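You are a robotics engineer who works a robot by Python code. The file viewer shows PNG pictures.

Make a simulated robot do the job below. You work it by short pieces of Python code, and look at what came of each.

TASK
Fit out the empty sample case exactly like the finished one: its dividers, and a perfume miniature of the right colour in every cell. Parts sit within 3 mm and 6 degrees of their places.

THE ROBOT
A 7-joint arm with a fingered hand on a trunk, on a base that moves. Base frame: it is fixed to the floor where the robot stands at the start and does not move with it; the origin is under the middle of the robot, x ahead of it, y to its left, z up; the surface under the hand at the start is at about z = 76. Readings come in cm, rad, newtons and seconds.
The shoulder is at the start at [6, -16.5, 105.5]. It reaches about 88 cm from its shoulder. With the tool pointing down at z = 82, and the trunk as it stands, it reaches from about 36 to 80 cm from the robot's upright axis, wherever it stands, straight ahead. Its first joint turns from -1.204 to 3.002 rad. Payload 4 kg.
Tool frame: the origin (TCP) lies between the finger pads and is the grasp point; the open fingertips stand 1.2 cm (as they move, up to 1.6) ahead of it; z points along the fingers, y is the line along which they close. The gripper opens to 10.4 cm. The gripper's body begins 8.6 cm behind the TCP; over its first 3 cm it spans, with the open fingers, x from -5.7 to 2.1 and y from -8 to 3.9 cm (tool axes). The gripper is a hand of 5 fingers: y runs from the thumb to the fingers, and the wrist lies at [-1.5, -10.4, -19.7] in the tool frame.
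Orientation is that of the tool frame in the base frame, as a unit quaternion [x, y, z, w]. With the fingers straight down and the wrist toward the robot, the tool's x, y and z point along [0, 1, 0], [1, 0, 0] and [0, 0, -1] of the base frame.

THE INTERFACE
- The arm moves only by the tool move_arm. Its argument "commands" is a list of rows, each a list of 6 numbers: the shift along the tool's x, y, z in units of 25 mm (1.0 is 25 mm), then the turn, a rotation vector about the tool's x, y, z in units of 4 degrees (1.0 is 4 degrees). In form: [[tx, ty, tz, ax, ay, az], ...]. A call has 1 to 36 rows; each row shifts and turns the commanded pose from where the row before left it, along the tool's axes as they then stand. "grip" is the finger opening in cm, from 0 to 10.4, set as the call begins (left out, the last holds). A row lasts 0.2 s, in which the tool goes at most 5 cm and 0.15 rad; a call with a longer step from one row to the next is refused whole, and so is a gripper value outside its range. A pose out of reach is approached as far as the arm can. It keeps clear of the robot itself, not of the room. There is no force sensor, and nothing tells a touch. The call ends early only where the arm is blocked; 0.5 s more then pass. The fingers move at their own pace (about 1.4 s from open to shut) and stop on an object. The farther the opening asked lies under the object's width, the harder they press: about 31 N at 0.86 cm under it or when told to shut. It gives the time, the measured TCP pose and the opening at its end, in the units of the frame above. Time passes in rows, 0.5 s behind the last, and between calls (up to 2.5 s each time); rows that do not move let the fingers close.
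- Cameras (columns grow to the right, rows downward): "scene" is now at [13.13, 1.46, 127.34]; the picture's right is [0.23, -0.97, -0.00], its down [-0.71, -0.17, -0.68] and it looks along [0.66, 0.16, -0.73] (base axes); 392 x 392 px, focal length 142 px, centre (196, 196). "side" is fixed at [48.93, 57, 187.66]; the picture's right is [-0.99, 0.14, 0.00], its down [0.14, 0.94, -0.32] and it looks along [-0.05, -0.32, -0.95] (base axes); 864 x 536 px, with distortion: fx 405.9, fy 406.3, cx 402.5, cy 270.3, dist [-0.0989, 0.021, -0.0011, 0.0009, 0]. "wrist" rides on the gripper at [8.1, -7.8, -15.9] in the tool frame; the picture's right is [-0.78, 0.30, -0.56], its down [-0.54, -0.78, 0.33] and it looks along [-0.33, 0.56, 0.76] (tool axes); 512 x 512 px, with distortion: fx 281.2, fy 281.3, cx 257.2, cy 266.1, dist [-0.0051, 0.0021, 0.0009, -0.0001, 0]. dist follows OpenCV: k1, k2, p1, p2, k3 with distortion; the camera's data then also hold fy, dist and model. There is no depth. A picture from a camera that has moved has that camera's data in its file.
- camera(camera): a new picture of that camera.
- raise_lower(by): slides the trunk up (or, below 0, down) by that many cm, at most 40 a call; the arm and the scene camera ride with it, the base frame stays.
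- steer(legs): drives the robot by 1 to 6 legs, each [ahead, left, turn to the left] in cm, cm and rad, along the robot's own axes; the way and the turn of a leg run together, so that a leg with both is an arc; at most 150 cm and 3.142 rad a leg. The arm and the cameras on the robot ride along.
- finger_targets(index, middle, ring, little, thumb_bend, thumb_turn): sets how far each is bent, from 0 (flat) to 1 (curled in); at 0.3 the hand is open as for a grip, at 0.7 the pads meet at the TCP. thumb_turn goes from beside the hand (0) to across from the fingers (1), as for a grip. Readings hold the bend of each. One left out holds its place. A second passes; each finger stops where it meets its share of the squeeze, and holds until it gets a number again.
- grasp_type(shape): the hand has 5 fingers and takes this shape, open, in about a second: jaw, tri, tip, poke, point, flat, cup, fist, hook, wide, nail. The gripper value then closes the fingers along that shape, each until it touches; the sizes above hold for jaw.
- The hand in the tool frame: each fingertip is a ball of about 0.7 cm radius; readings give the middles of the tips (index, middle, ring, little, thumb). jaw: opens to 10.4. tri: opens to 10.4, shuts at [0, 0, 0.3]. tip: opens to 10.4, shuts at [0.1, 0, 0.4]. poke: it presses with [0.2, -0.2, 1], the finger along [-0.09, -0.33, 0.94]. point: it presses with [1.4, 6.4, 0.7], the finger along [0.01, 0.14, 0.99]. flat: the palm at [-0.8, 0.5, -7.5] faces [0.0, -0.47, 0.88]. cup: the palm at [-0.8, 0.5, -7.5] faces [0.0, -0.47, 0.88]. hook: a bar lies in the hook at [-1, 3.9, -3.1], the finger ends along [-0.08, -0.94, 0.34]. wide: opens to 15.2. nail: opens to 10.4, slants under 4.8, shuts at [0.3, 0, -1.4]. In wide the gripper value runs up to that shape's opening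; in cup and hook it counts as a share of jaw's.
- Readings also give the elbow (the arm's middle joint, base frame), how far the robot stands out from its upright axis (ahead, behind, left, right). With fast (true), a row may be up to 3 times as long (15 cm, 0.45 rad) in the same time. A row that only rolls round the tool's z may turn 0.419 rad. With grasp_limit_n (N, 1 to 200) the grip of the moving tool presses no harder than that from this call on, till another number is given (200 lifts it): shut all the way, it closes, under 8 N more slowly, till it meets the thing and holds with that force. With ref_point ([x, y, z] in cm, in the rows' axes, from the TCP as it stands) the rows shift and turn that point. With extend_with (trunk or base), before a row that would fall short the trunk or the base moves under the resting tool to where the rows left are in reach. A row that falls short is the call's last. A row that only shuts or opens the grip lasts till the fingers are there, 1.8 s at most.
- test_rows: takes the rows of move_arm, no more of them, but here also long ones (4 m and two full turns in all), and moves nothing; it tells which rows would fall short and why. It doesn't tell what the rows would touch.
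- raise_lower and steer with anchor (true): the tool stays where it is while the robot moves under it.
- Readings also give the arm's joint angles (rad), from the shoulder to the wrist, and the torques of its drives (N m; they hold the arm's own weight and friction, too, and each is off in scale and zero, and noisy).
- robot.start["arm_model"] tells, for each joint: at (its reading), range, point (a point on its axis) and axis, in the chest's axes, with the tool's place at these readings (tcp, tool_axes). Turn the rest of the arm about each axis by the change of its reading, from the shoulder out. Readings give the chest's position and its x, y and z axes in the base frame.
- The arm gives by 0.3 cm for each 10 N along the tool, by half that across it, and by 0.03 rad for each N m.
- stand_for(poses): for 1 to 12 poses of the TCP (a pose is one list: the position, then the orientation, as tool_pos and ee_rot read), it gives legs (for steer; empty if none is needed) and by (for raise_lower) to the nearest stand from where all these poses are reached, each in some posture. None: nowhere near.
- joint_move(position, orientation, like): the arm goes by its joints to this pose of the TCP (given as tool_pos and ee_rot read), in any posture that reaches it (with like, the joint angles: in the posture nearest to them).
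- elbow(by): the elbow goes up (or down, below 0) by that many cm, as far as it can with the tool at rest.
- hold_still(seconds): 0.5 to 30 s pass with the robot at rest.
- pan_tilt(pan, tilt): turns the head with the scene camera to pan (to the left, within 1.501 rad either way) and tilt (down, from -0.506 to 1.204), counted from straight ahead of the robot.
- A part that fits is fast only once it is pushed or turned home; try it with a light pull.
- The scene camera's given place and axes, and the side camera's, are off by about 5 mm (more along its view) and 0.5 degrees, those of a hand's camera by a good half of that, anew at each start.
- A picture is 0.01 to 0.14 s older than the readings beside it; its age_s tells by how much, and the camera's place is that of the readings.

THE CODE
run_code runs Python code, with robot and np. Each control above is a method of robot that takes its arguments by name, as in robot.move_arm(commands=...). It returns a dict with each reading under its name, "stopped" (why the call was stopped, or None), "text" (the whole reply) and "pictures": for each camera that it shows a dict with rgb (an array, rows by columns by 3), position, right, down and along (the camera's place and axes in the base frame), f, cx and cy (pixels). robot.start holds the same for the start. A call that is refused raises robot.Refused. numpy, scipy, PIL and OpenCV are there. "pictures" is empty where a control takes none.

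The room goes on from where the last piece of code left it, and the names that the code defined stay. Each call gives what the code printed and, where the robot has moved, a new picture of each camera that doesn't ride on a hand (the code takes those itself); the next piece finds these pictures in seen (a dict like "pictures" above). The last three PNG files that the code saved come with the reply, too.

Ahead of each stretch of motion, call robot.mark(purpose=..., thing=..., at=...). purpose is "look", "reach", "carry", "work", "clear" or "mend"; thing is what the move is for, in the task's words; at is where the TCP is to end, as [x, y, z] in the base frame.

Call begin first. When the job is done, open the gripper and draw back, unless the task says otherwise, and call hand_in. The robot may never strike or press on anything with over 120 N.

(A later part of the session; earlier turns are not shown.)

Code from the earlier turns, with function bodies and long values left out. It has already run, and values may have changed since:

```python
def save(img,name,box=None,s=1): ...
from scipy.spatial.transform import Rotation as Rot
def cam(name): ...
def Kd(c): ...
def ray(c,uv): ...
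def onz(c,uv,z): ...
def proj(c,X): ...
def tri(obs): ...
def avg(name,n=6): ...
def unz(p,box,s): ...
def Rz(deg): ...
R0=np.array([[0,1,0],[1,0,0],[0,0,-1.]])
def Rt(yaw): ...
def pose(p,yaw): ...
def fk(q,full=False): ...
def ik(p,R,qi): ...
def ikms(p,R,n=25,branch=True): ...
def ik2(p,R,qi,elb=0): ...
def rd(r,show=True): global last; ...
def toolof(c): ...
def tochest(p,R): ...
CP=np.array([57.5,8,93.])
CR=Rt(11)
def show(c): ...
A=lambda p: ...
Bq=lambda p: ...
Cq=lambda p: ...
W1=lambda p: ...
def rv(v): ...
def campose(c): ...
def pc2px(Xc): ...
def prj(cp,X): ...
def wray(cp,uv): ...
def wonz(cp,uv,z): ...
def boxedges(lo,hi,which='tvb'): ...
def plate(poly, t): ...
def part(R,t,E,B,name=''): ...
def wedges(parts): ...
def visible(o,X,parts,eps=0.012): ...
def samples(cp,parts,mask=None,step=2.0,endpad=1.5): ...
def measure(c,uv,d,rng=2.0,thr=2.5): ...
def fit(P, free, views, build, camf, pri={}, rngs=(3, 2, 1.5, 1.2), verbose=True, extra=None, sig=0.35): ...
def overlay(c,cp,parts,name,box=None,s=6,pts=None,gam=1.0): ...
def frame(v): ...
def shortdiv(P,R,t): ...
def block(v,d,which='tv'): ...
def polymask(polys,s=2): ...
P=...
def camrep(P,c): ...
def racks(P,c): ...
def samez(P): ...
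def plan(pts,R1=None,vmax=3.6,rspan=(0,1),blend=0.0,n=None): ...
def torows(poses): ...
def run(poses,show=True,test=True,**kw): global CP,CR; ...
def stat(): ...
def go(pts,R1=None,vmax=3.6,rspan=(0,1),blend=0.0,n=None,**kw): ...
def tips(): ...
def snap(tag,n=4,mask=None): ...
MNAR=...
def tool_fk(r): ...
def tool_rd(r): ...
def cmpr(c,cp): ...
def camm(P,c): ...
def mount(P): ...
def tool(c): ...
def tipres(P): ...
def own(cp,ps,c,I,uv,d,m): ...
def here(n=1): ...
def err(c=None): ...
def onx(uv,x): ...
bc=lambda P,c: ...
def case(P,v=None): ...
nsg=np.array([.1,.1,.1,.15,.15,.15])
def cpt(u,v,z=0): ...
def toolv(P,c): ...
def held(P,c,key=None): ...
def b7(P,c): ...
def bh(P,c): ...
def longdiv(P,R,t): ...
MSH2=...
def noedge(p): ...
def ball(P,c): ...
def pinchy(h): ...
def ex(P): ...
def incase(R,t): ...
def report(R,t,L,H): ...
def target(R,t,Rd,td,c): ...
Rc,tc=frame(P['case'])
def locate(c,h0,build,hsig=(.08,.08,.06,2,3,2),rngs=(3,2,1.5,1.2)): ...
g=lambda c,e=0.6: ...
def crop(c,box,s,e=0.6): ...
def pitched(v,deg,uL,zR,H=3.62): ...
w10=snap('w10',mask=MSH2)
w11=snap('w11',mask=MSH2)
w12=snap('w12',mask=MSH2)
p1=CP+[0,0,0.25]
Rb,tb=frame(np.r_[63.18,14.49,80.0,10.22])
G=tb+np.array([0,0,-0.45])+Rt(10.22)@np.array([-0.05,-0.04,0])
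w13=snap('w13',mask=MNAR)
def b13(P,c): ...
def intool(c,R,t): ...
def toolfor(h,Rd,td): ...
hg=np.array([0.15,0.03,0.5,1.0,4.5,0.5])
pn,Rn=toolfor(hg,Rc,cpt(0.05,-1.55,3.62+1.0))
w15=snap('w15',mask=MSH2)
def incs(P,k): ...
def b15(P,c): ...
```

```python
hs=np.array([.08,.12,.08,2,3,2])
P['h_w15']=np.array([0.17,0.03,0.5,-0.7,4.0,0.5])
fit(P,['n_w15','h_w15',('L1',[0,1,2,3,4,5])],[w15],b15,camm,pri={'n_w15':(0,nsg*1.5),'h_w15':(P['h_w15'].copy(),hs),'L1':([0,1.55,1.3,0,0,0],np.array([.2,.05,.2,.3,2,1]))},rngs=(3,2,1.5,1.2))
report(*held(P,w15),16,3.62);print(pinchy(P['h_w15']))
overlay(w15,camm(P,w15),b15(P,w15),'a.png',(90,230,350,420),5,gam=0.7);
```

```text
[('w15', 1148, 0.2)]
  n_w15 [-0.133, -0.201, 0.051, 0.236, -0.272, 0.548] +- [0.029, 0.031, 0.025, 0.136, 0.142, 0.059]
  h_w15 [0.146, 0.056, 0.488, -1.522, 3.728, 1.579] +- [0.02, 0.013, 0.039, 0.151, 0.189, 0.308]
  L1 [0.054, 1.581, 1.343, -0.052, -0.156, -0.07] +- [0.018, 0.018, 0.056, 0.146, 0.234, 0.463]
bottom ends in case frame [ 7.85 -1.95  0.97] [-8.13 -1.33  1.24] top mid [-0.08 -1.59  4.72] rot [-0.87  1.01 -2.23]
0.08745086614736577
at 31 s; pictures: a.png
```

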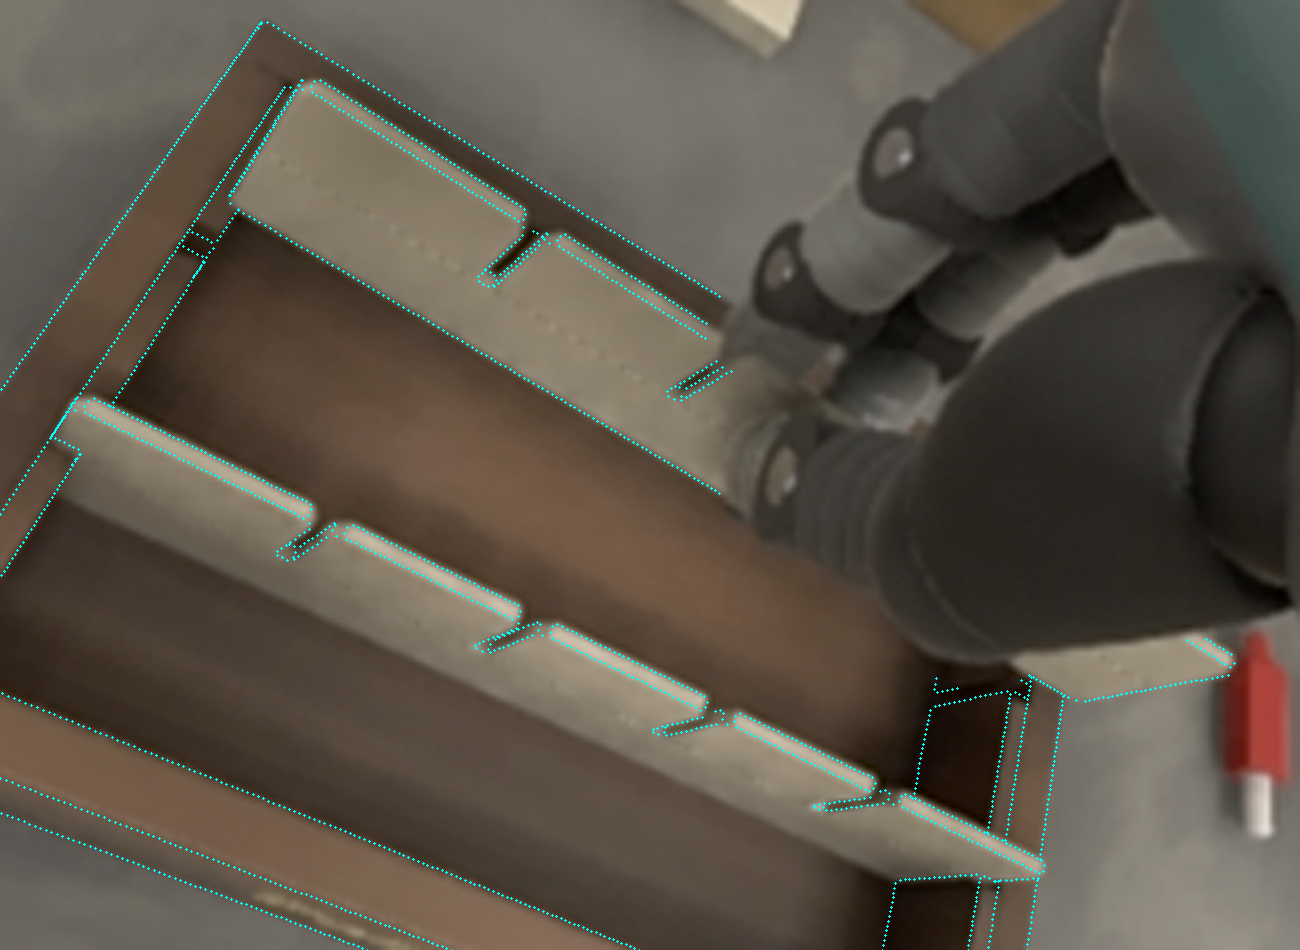

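```python
hR,ht=held(P,w15)
A_=target(hR,ht,*pitched(-1.54,2.2,7.9,0.95),w15)
B_=target(hR,ht,*pitched(-1.54,2.2,7.92,0.55),w15)
C_=target(hR,ht,*pitched(-1.54,2.2,7.95,0.22),w15)
D_=target(hR,ht,*pitched(-1.54,2.2,8.08,0.15),w15)
mid=((CP+A_[0])/2,CR@rv(Rot.from_matrix(CR.T@A_[1]).as_rotvec()*0.6))
run([mid,A_,B_,C_,D_],test=False)
w16=snap('w16',mask=MSH2)
locate(w16,P['h_w15'],b15);report(*held(P,w16),16,3.62)
overlay(w16,camm(P,w16),b15(P,w16),'a.png',(90,230,350,420),5,gam=0.7);
save(np.hstack([crop(w16,(115,225,165,290),14),crop(w16,(285,330,335,395),14)]),'b.png')
```

```text
t 32.0 cmd [ 54.58 -18.11  82.04] dev [ 0.03  0.06 -0.01] drot [ 0.15 -0.09  0.1 ] open 0.03 stop None q [0.923, 1.778, -1.155, 2.173, 1.037, -0.747, 0.792] chest z 105.5
[('w16', 1186, 0.26)]
  n_w16 [-0.009, -0.074, -0.036, 0.019, -0.15, 0.482] +- [0.019, 0.022, 0.018, 0.103, 0.1, 0.052]
  h_w16 [0.155, 0.052, 0.486, -1.601, 3.802, 1.492] +- [0.02, 0.013, 0.038, 0.159, 0.203, 0.318]
bottom ends in case frame [ 8.03 -1.52 -0.54] [-7.96 -1.51  0.03] top mid [ 0.16 -1.51  3.36] rot [-0.12  2.02 -0.04]
at 32 s; pictures: scene, side, a.png, b.png
```

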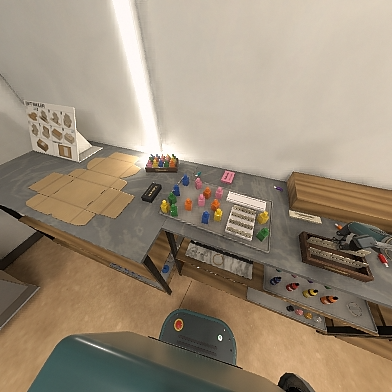

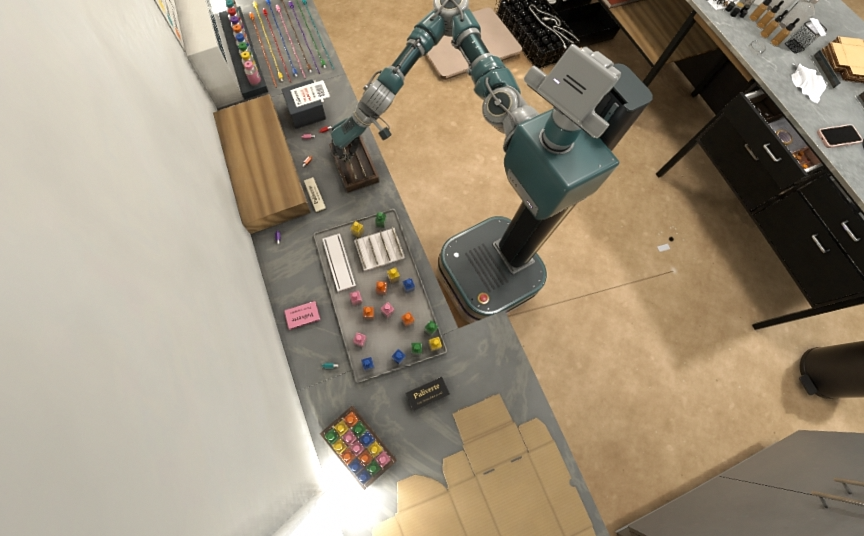

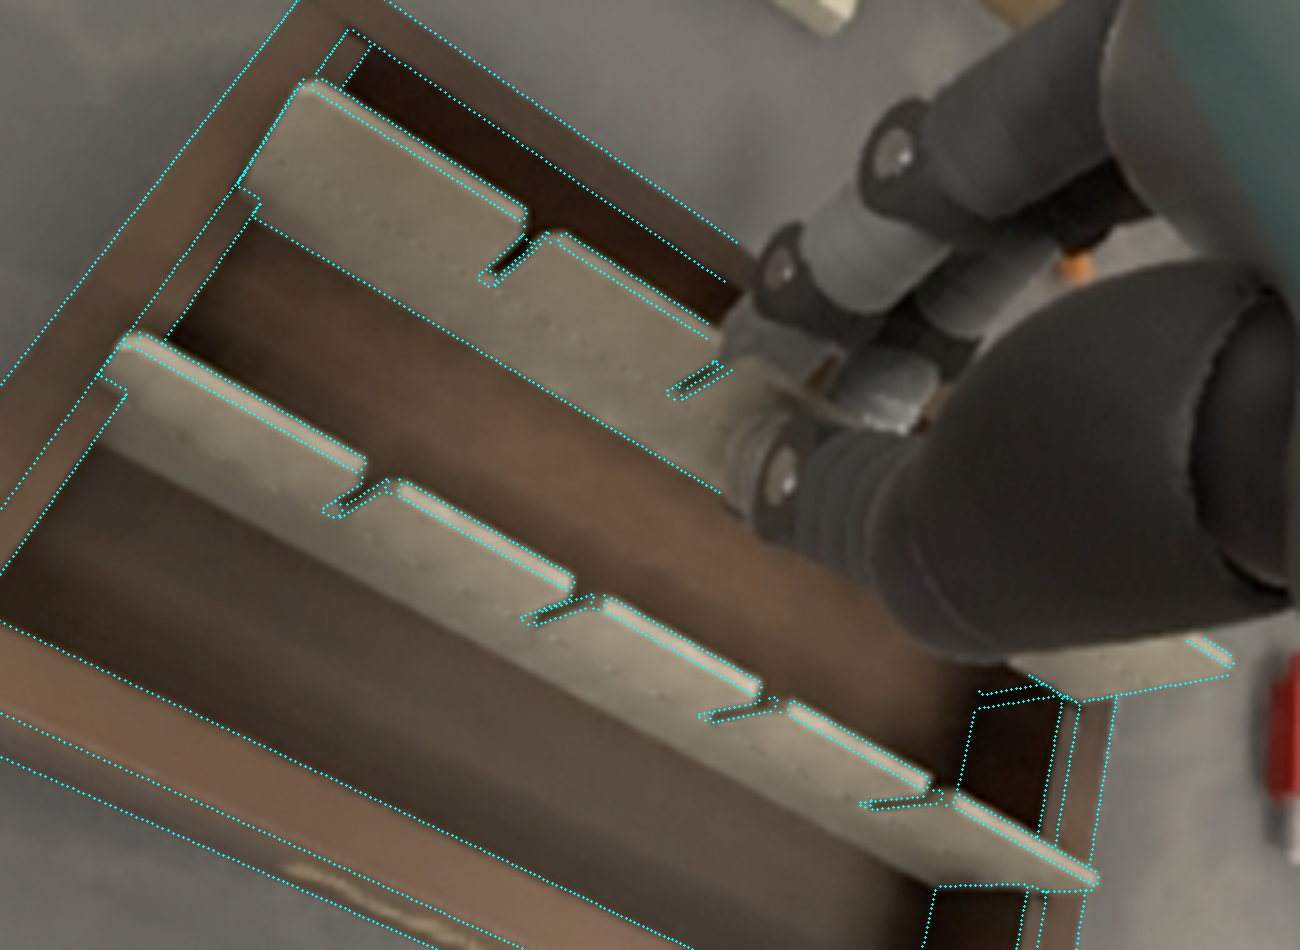

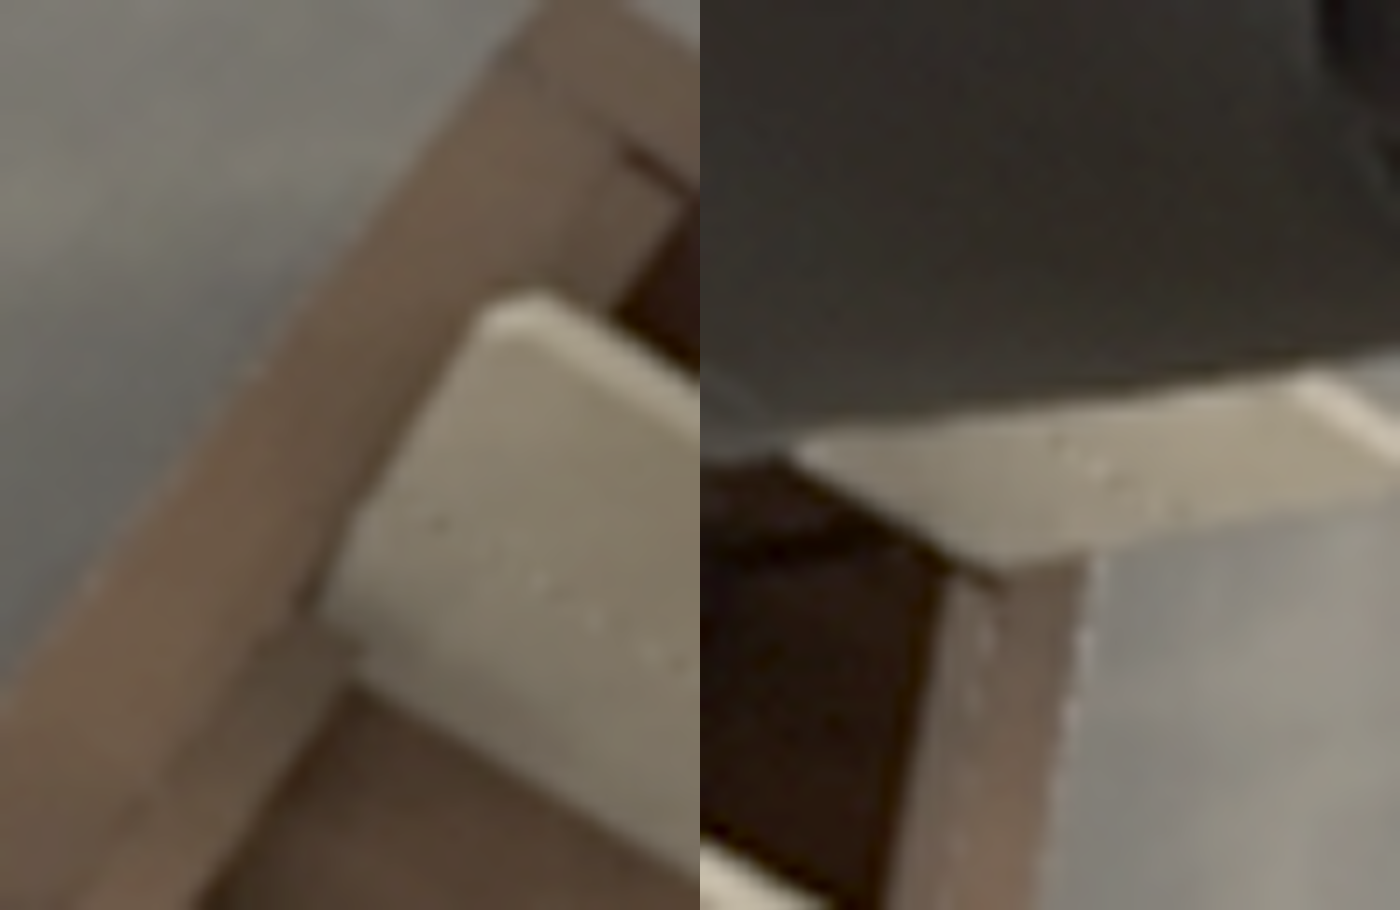

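```python
hR,ht=held(P,w16)
seq=[(-1.53,2.0,8.11,0.05),(-1.53,1.0,8.13,-0.28),(-1.53,0.2,8.12,-0.6),(-1.53,0,8.10,-0.95),(-1.53,0,8.09,-1.2)]
run([target(hR,ht,*pitched(*s),w16) for s in seq],test=False)
w17=snap('w17',mask=MSH2)
locate(w17,P['h_w16'],b15);report(*held(P,w17),16,3.62);print(Rc.T@(toolv(P,w17)[0]-CP),Rc.T@(toolv(P,w16)[0]-w16['cmd'][0]))
overlay(w17,camm(P,w17),b15(P,w17),'a.png',(90,230,350,420),5,gam=0.7);
```

```text
t 33.3 cmd [ 54.61 -18.16  81.1 ] dev [ 0.04 -0.05  0.15] drot [ 0.    0.13 -0.13] open 0.03 stop None q [0.911, 1.778, -1.175, 2.152, 1.059, -0.698, 0.784] chest z 105.5
[('w17', 1159, 0.26)]
  n_w17 [-0.066, -0.198, 0.051, -0.022, -0.108, 0.459] +- [0.018, 0.022, 0.016, 0.099, 0.096, 0.049]
  h_w17 [0.1, 0.016, 0.446, -1.639, 1.258, 0.244] +- [0.021, 0.014, 0.041, 0.176, 0.234, 0.355]
bottom ends in case frame [ 8.06 -1.65 -0.95] [-7.93 -1.61 -1.29] top mid [-0.01 -1.48  2.5 ] rot [-2.4  -1.24 -0.15]
[-0.28 -0.    0.14] [-0.22 -0.01  0.02]
at 33 s; pictures: scene, side, a.png
```

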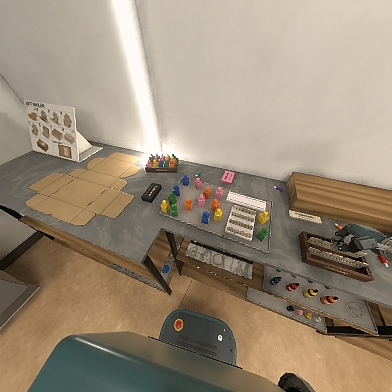

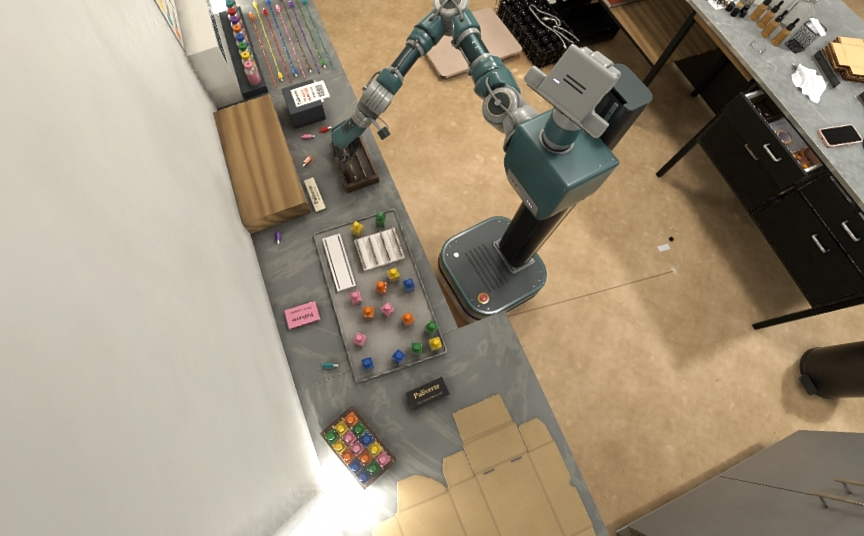

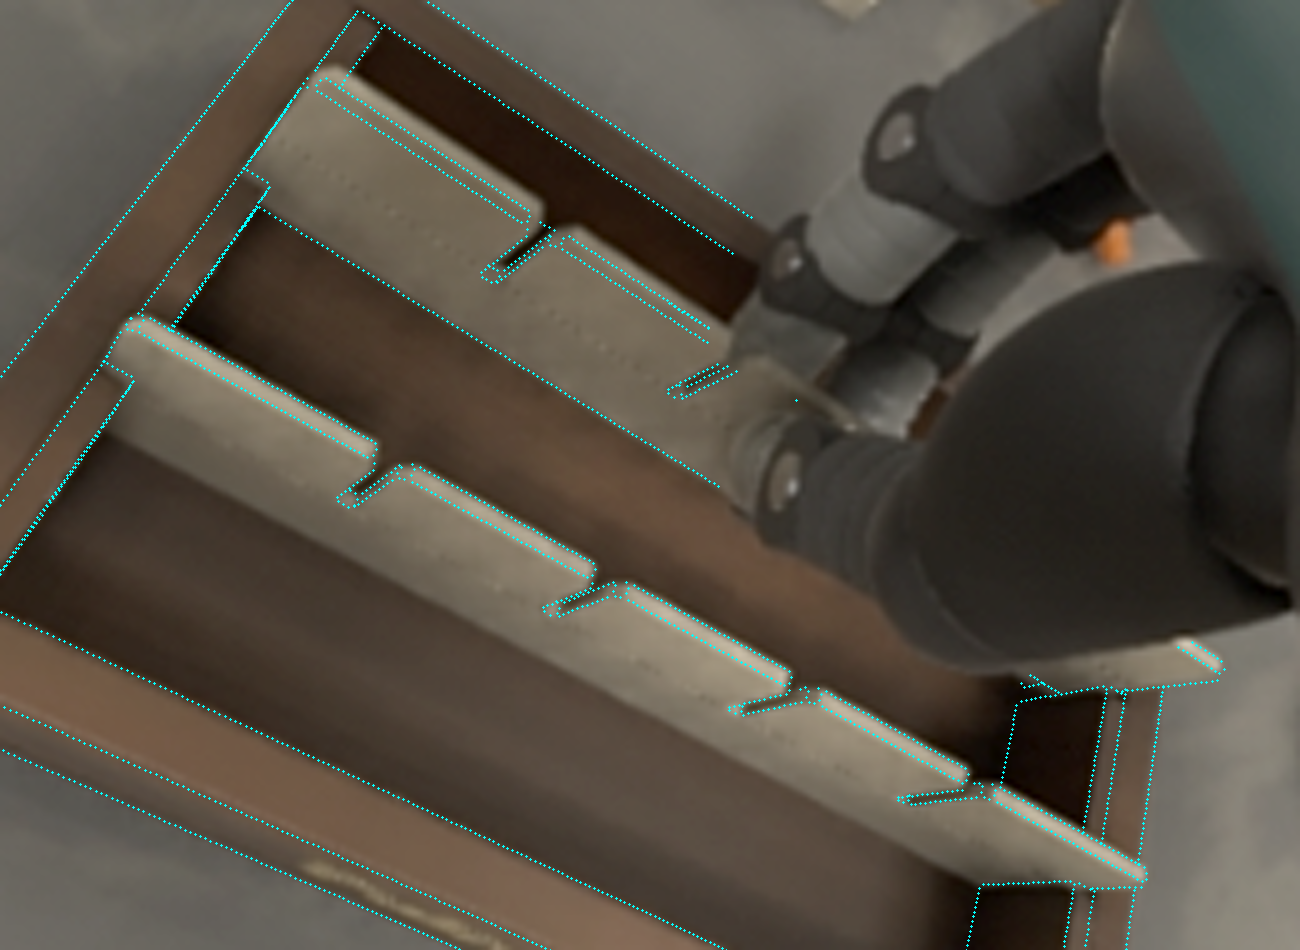

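```python
go([CP+Rc@np.array([-0.08,0,-0.2]),CP+Rc@np.array([-0.08,0,-1.4])],vmax=0.5)
w18=snap('w18',mask=MSH2)
locate(w18,[0.15,0.02,0.5,-1.6,3.6,0.8],b15);report(*held(P,w18),16,3.62);print(Rc.T@(toolv(P,w18)[0]-CP))
overlay(w18,camm(P,w18),b15(P,w18),'a.png',(90,210,350,420),5,gam=0.7);
```

```text
t 34.5 cmd [ 54.63 -18.24  79.7 ] dev [ 0.1  -0.    0.19] drot [-0.05 -0.12 -0.14] open 0.02 stop None q [0.895, 1.765, -1.201, 2.142, 1.007, -0.668, 0.817] chest z 105.61
[('w18', 1218, 0.27)]
  n_w18 [-0.015, -0.121, -0.099, 0.107, -0.169, 0.337] +- [0.016, 0.02, 0.015, 0.093, 0.093, 0.048]
  h_w18 [0.174, 0.016, 0.541, -1.663, 3.689, 1.482] +- [0.024, 0.017, 0.046, 0.23, 1.239, 0.463]
bottom ends in case frame [ 7.98 -1.61 -2.33] [-8.02 -1.57 -2.32] top mid [-0.02 -1.58  1.29] rot [-0.09  0.06 -0.15]
[-0.21 -0.04  0.24]
at 34 s; pictures: scene, side, a.png
```

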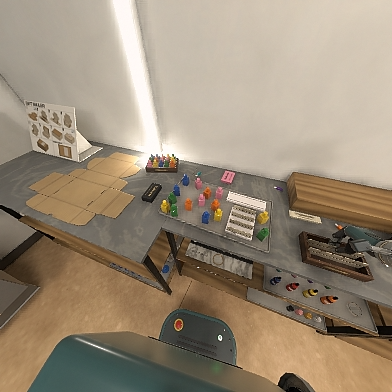

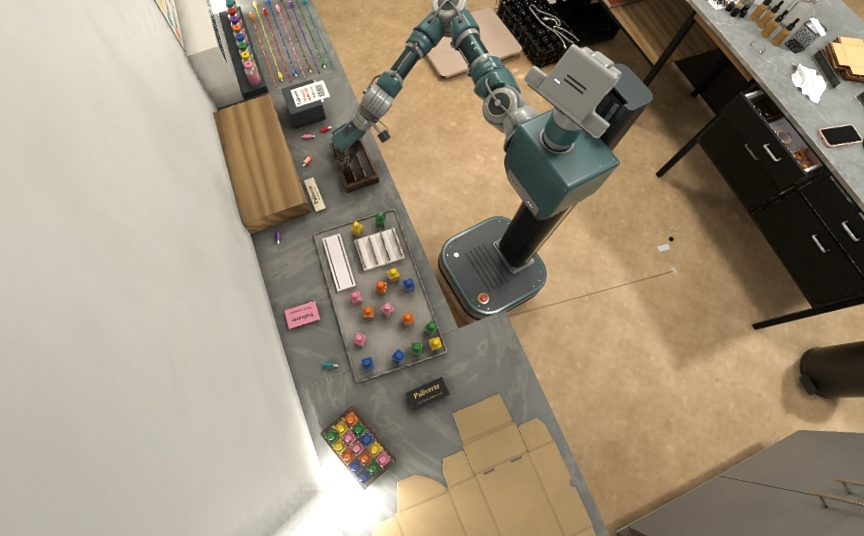

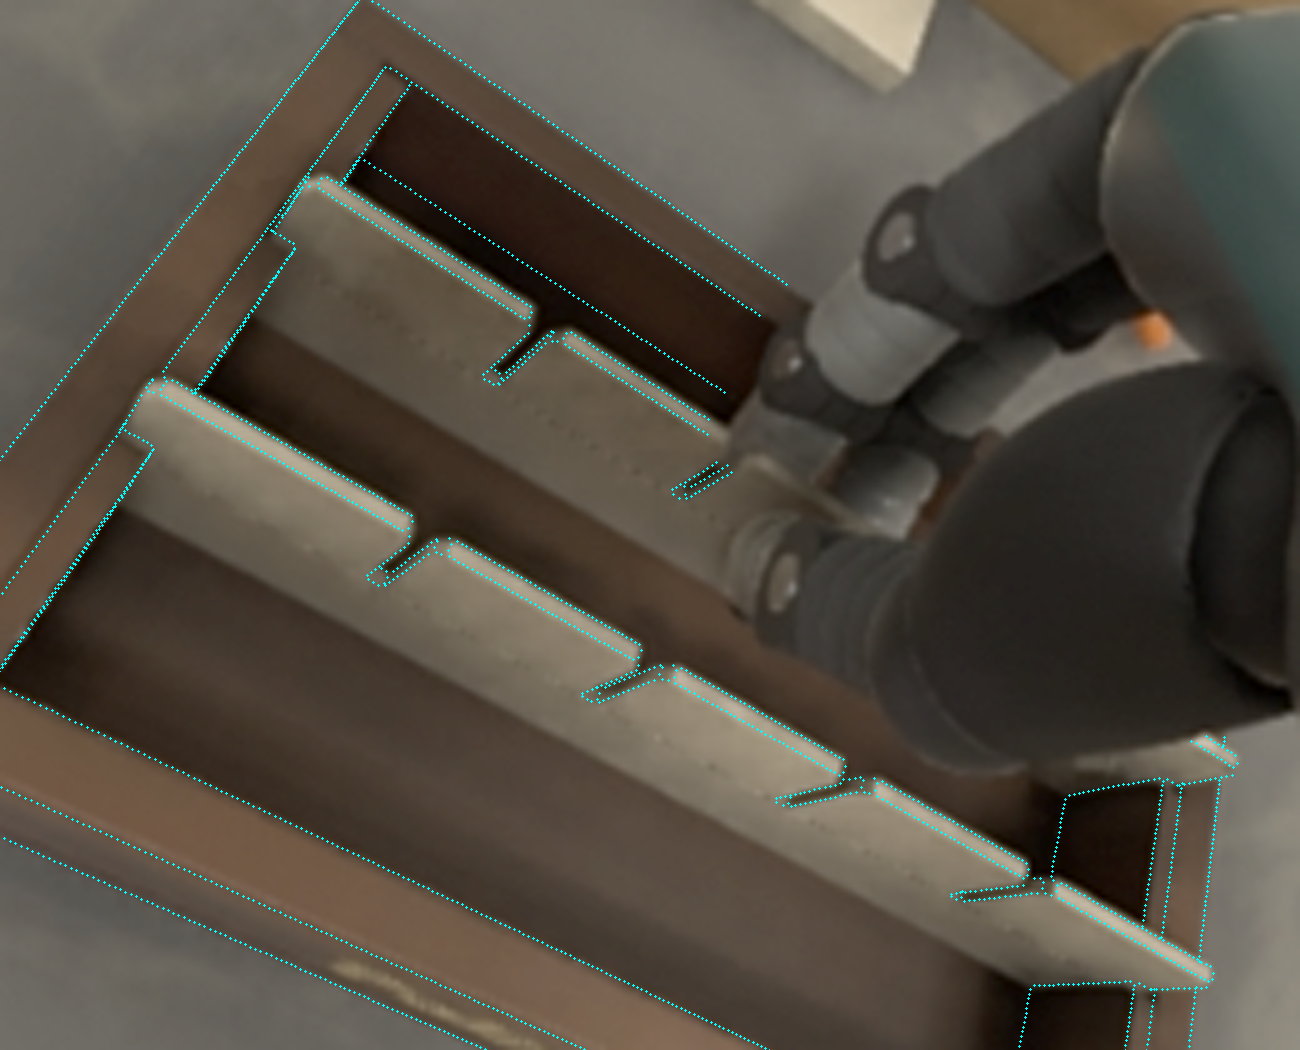

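```python
P['L2']=np.array([0.0,-1.56,1.32,0,0,0])
robot.mark(purpose='clear',thing='long divider',at=list(CP+[0,0,5.5]))
p1=CP+[0,0,0.2]
run([(p1,CR),(p1,CR)],grip=1.0,test=False,show=False)
go([CP+[0,0,5.6],(54.2,-11,86.0)],Rt(12),vmax=3,blend=3.5,rspan=(0.2,1))
w19=snap('w19',mask=MNAR)
robot.mark(purpose='reach',thing='short divider',at=[54.4,12.9,79.6])
r=rd(robot.grasp_type(shape='tip'),False);stat();print(r['fingertips'])
G=P['S4'][:3]+np.array([0,0,-0.42])+Rt(10.22)@np.array([-0.1,-0.03,0])
go([G+[0,0,6.4],G+[0,0,2.2]],Rt(10.22),vmax=3.6,blend=4.0,grip=1.4);tips()
w20=snap('w20',mask=MNAR);P['n_w20']=np.zeros(6)
SH=['S1','S2','S3','S4']
def brack(P,c): return [block(P['RL'],P['RLd']),block(P['RS'],P['RSd'])]+[shortdiv(P,*frame(P[k])) for k in SH]
fit(P,['n_w20'],[w20],brack,camm,pri={'n_w20':(0,nsg)},rngs=(4,3,2,1.5))
print(toolv(P,w20)[0]-CP,intool(w20,*frame(P['S4'])))
overlay(w20,camm(P,w20),brack(P,w20),'a.png',(130,220,370,470),5,gam=0.8,pts=prj(mount(P),np.array(last['fingertips'])[[0,4]]));
save(w20['rgb'],'b.png',None,2)
```

```text
t 36.9 cmd [ 54.2 -11.   86. ] dev [0.   0.1  0.03] drot [-0.16 -0.02  0.09] open 1.14 stop None q [0.972, 1.562, -0.953, 2.238, 1.075, -1.161, 0.913] chest z 105.54
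t 37.8 cmd [ 54.2 -11.   86. ] dev [-0.02  0.14  0.01] drot [-0.16 -0.02  0.18] open 9.82 stop None q [0.972, 1.56, -0.953, 2.238, 1.075, -1.161, 0.913] chest z 105.54
[[0.17, 5.83, 0.34], [-0.86, -0.28, -4.56], [-2.45, -0.66, -5.48], [-3.73, -0.78, -6.21], [0.0, -5.83, 0.22]]
t 40.4 cmd [54.36 12.81 81.81] dev [ 0.08 -0.06  0.1 ] drot [-0.01  0.16 -0.08] open 1.61 stop None q [1.117, 0.744, -1.148, 2.054, 0.688, -1.651, 1.276] chest z 105.3
tips [0.12, 1.46, 0.47] [-0.93, -0.33, -4.66] [-0.05, -1.39, 0.31] bend [0.65, 0.93, 0.95, 0.96, 0.64, 1.0]
[('w20', 675, 0.42)]
  n_w20 [-0.069, -0.026, -0.275, 0.054, -0.234, 0.116] +- [0.023, 0.027, 0.017, 0.134, 0.113, 0.078]
[ 0.07 -0.13 -0.23] (array([-0.02,  0.25, -1.55]), array([ 0.  ,  0.13, -0.22]))
at 40 s; pictures: scene, side, a.png, b.png
```

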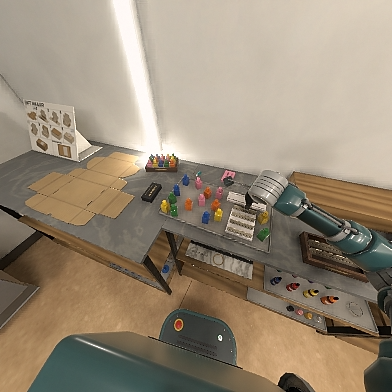

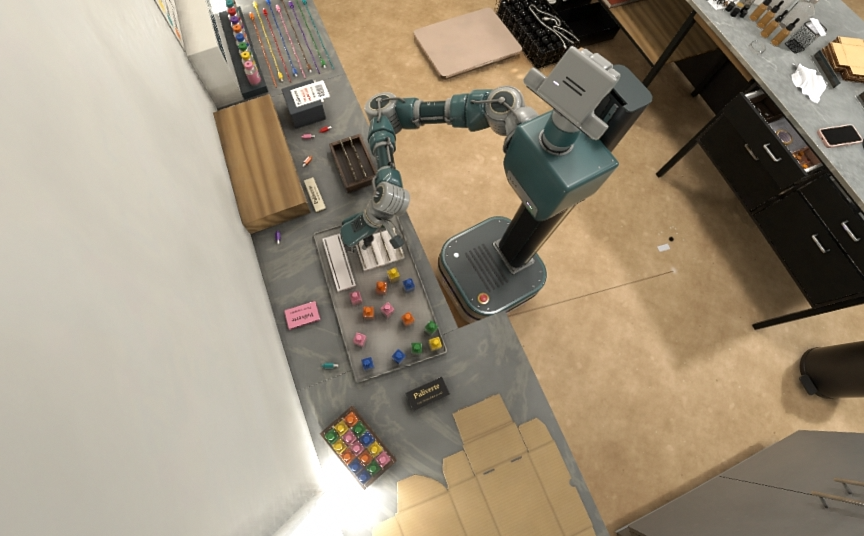

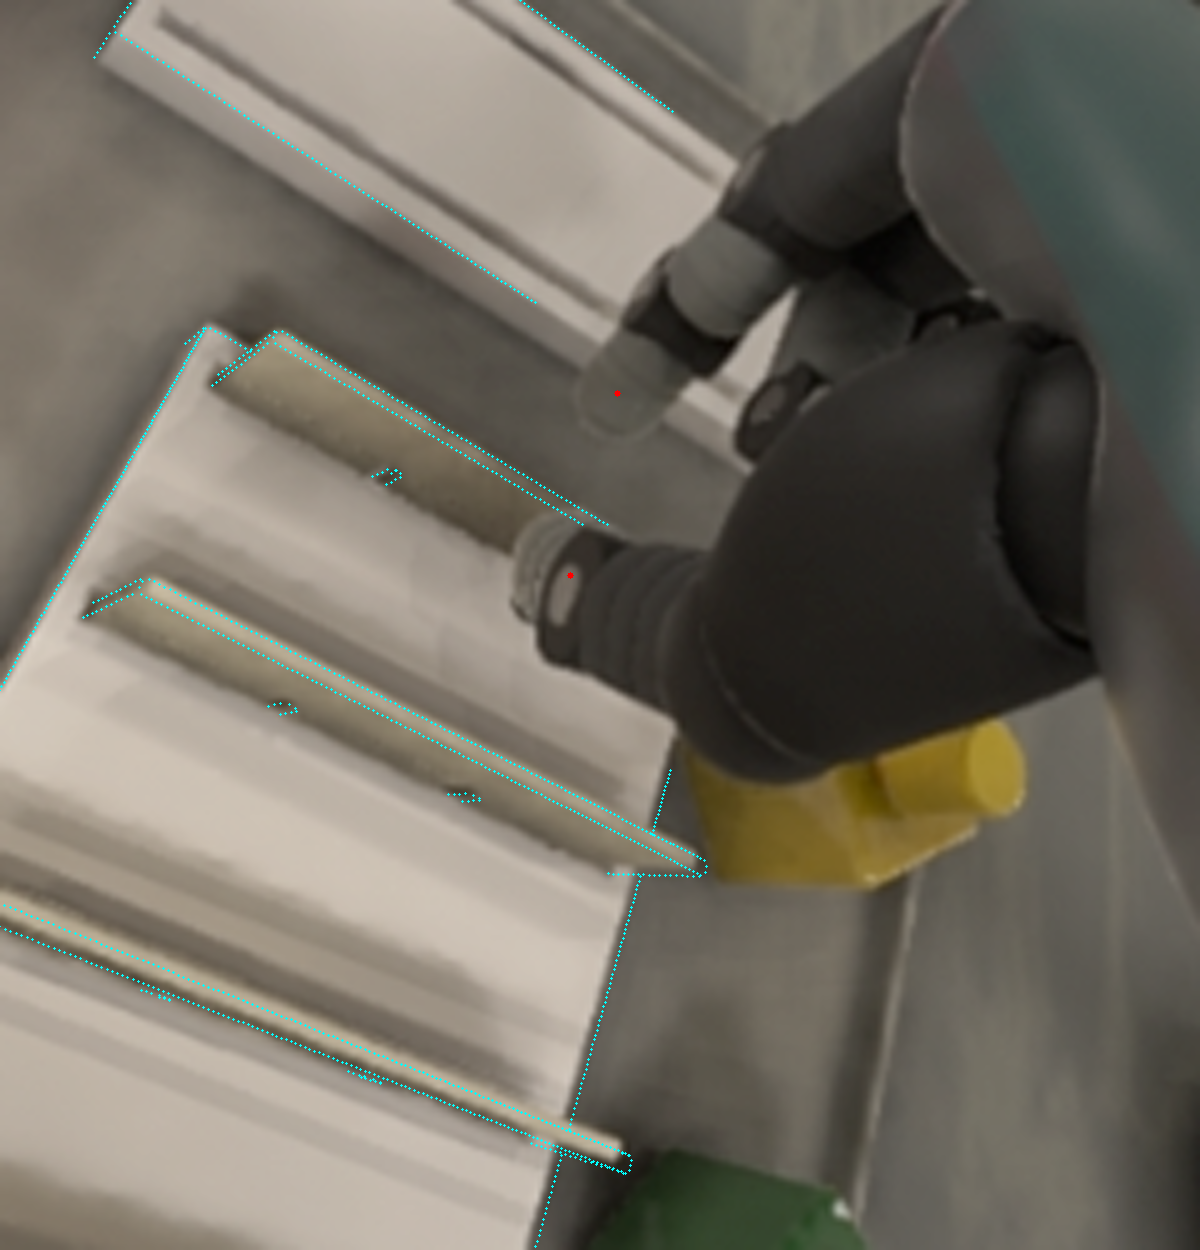

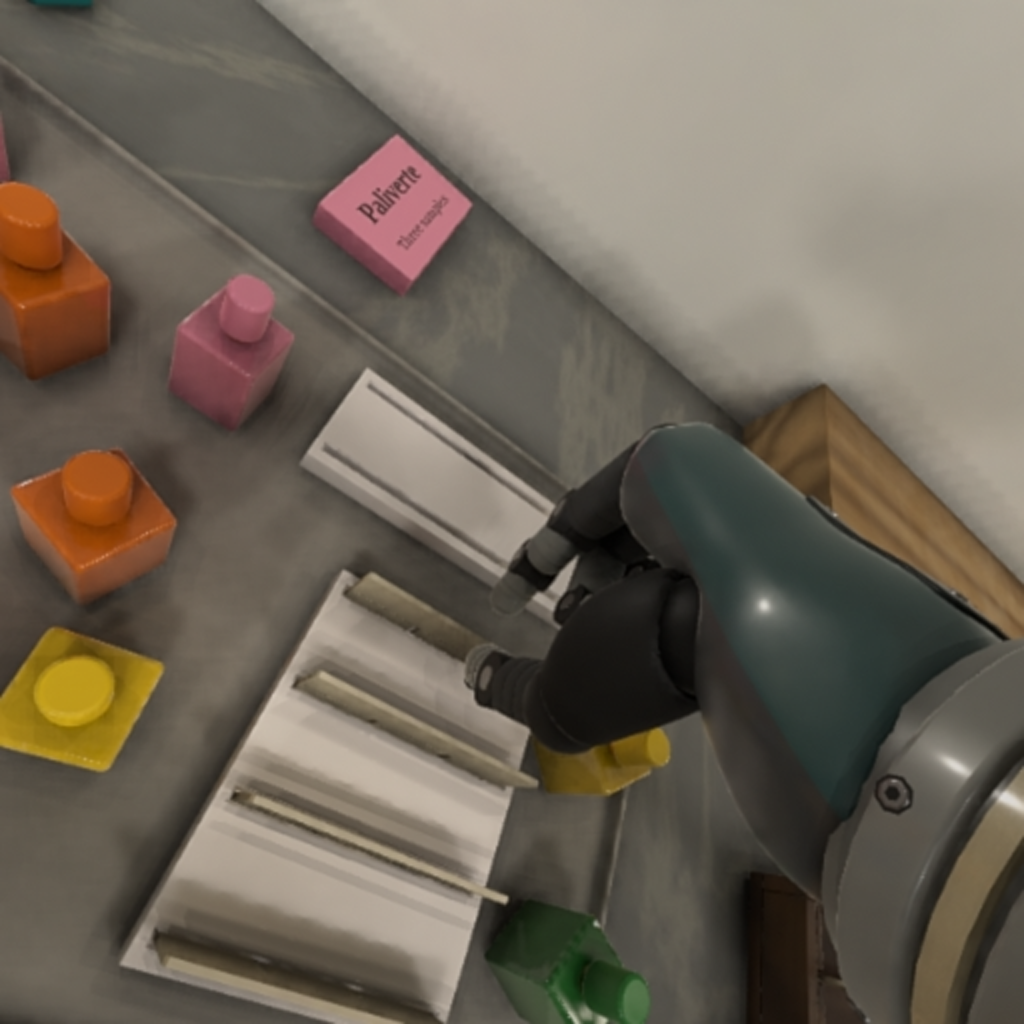

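```python
src4=r'''
def score(P,c,build,camf=None,rg=1.5):
    cp=(camf or camm)(P,c);ps=build(P,c);I,S,uv,d=samples(cp,ps,c.get('mask'))
    m,n,w,ok=measure(c,uv,d,rg);e=((m-uv)*n).sum(1)
    return float((ok*w*np.exp(-0.5*(e/0.35)**2)).sum())
def n_cmd(c):
    P['n_'+c['tag']]=np.zeros(6);p,Rl=toolv(P,c);o=camm(P,c)[0]
    mp,mR=mount(P);o2=c['cmd'][0]+c['cmd'][1]@mp
    return np.r_[o2-o,0,0,0]
def multi(c,free,build,pri,starts,rngs=(3,2,1.5),extra=None):
    best=None;keys=[f if isinstance(f,str) else f[0] for f in free]
    for st in starts:
        for k,v in st.items():P[k]=np.array(v,float).copy()
        fit(P,free,[c],build,camm,pri=pri,rngs=rngs,verbose=False,extra=extra)
        s=score(P,c,build)
        if best is None or s>best[0]:best=(s,{k:P[k].copy() for k in keys})
    P.update(best[1]);return best[0]
def findcam(c,build,k=5,verbose=True):
    t='n_'+c['tag'];nc=n_cmd(c);rg=np.random.default_rng(1)
    st=[{t:nc},{t:nc*0},{t:nc/2}]+[{t:nc/2+np.r_[rg.normal(0,.1,3),0,0,0]} for i in range(k-3)]
    s=multi(c,[t],build,{t:(0,nsg*1.3)},st)
    fit(P,[t],[c],build,camm,pri={t:(0,nsg*1.3)},rngs=(1.2,),verbose=verbose)
    if verbose:print('  score',round(s),'tool-cmd',toolv(P,c)[0]-c['cmd'][0])
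'''
exec(src4)
def shortdiv(P,R,t):
    L,th,H,nw,nd=P['SD'];p=P['pitch'][1];ch=0.15
    poly=[(-L/2,0),(-L/2,-H+ch),(-L/2+ch,-H)];xs=[-L/2]
    for n in(-p/2,p/2):poly+=[(n-nw/2-ch,-H),(n-nw/2,-H+ch),(n-nw/2,-H+nd),(n+nw/2,-H+nd),(n+nw/2,-H+ch),(n+nw/2+ch,-H)];xs+=[n-nw/2,n+nw/2]
    poly+=[(L/2-ch,-H),(L/2,-H+ch),(L/2,0)];xs+=[L/2]
    B=[[(-L/2,-th/2,-H+nd),(L/2,th/2,0)]]+[[(xs[2*i],-th/2,-H),(xs[2*i+1],th/2,0)] for i in range(3)]
    return part(R,t,plate(poly,th),B,'S')
MTIP=polymask([[(486,600),(505,565),(555,505),(640,430),(720,425),(1024,640),(1024,1024),(870,1024),(820,900),(740,810),(695,715),(600,748),(560,755),(528,728),(475,705),(462,675),(475,645),(500,645),(540,660),(555,630),(550,600),(515,616),(495,614)]])
w20['mask']=MTIP
findcam(w20,brack)
print(intool(w20,*frame(P['S4'])))
overlay(w20,camm(P,w20),brack(P,w20),'a.png',(50,175,290,512),4,gam=0.8);
```

```text
[('w20', 782, 0.11)]
  n_w20 [-0.088, -0.001, 0.032, 0.015, 0.372, 0.157] +- [0.018, 0.025, 0.014, 0.121, 0.084, 0.054]
  score 649 tool-cmd [-0.04 -0.11  0.02]
(array([ 0.1,  0.2, -1.8]), array([-0.04, -0.22, -0.24]))
at 40 s; pictures: a.png
```

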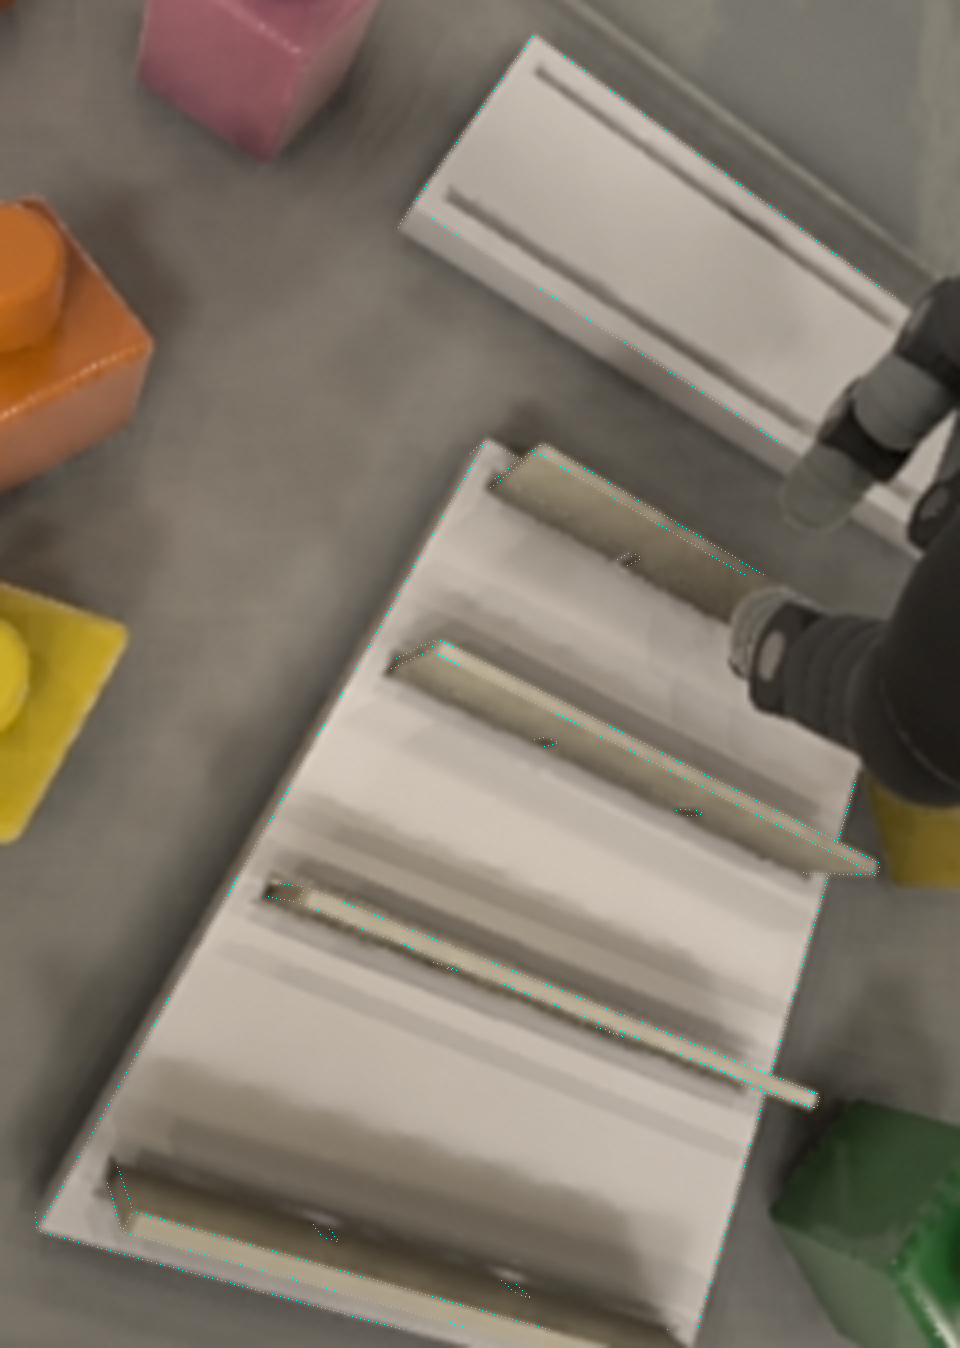

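```python
go([CP+CR@np.array([0.12,0.02,2.25])],vmax=1.2,show=False)
run([(CP,CR)]*2,grip=0,grasp_limit_n=7,test=False);tips()
MTS=polymask([[(484,612),(500,575),(550,515),(640,430),(720,425),(1024,640),(1024,1024),(870,1024),(820,900),(740,810),(695,700),(600,717),(570,729),(535,710),(525,695),(484,678),(474,650),(480,630),(505,628),(540,640),(555,600),(520,620)]])
w21=snap('w21',mask=MTS);SH.remove('S4')
Rs=Rc@Rz(90)
hg=np.array([0.1,0.08,0.45,0,2.0,0])
pn,Rn=toolfor(hg,Rs,cpt(-4.65,0,1.32+3.6+0.8))
robot.mark(purpose='carry',thing='short divider',at=list(cpt(-4.65,0,0.9)))
go([CP+[0,0,7.2],(54.3,-14,86.8),pn],Rn,vmax=3.6,blend=[3.5,4],rspan=(0.15,0.93));tips()
w22=snap('w22',mask=MTS)
DIV=[]
def fixed(P): return [case(P),longdiv(P,*incs(P,'L1')),longdiv(P,*incs(P,'L2'))]+[shortdiv(P,*incs(P,k)) for k in DIV]
def bs(P,c): return fixed(P)+[shortdiv(P,*held(P,c))]
def bs0(P,c): return fixed(P)+[noedge(shortdiv(P,*held(P,c)))]
P['h_w22']=hg.copy();findcam(w22,bs0)
overlay(w22,camm(P,w22),bs(P,w22),'a.png',(130,180,390,430),5,gam=0.7);
save(w22['rgb'],'b.png',None,2)
```

```text
t 42.7 cmd [54.36 12.93 79.56] dev [-0.08 -0.05 -0.12] drot [-0.01  0.16 -0.08] open 0.21 stop None q [1.08, 0.745, -1.185, 2.04, 0.639, -1.604, 1.297] chest z 105.54
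tips [0.14, 0.6, 0.4] [-0.93, -0.38, -5.0] [0.04, -0.73, 0.18] bend [0.7, 0.95, 0.97, 0.99, 0.69, 1.0]
t 47.5 cmd [ 54.48 -23.33  84.46] dev [-0.02 -0.04 -0.02] drot [ 0.16  0.25 -0.04] open 0.17 stop None q [0.883, 1.504, -0.885, 1.435, 2.206, -1.546, -1.552] chest z 105.78
tips [0.14, 0.6, 0.4] [-0.72, -0.19, -5.96] [0.04, -0.73, 0.18] bend [0.7, 1.0, 1.0, 1.0, 0.69, 1.0]
[('w22', 681, 0.26)]
  n_w22 [0.216, 0.141, -0.069, -0.096, -0.163, 0.123] +- [0.035, 0.031, 0.033, 0.14, 0.144, 0.088]
  score 339 tool-cmd [ 0.16  0.01 -0.06]
at 48 s; pictures: scene, side, a.png, b.png
```

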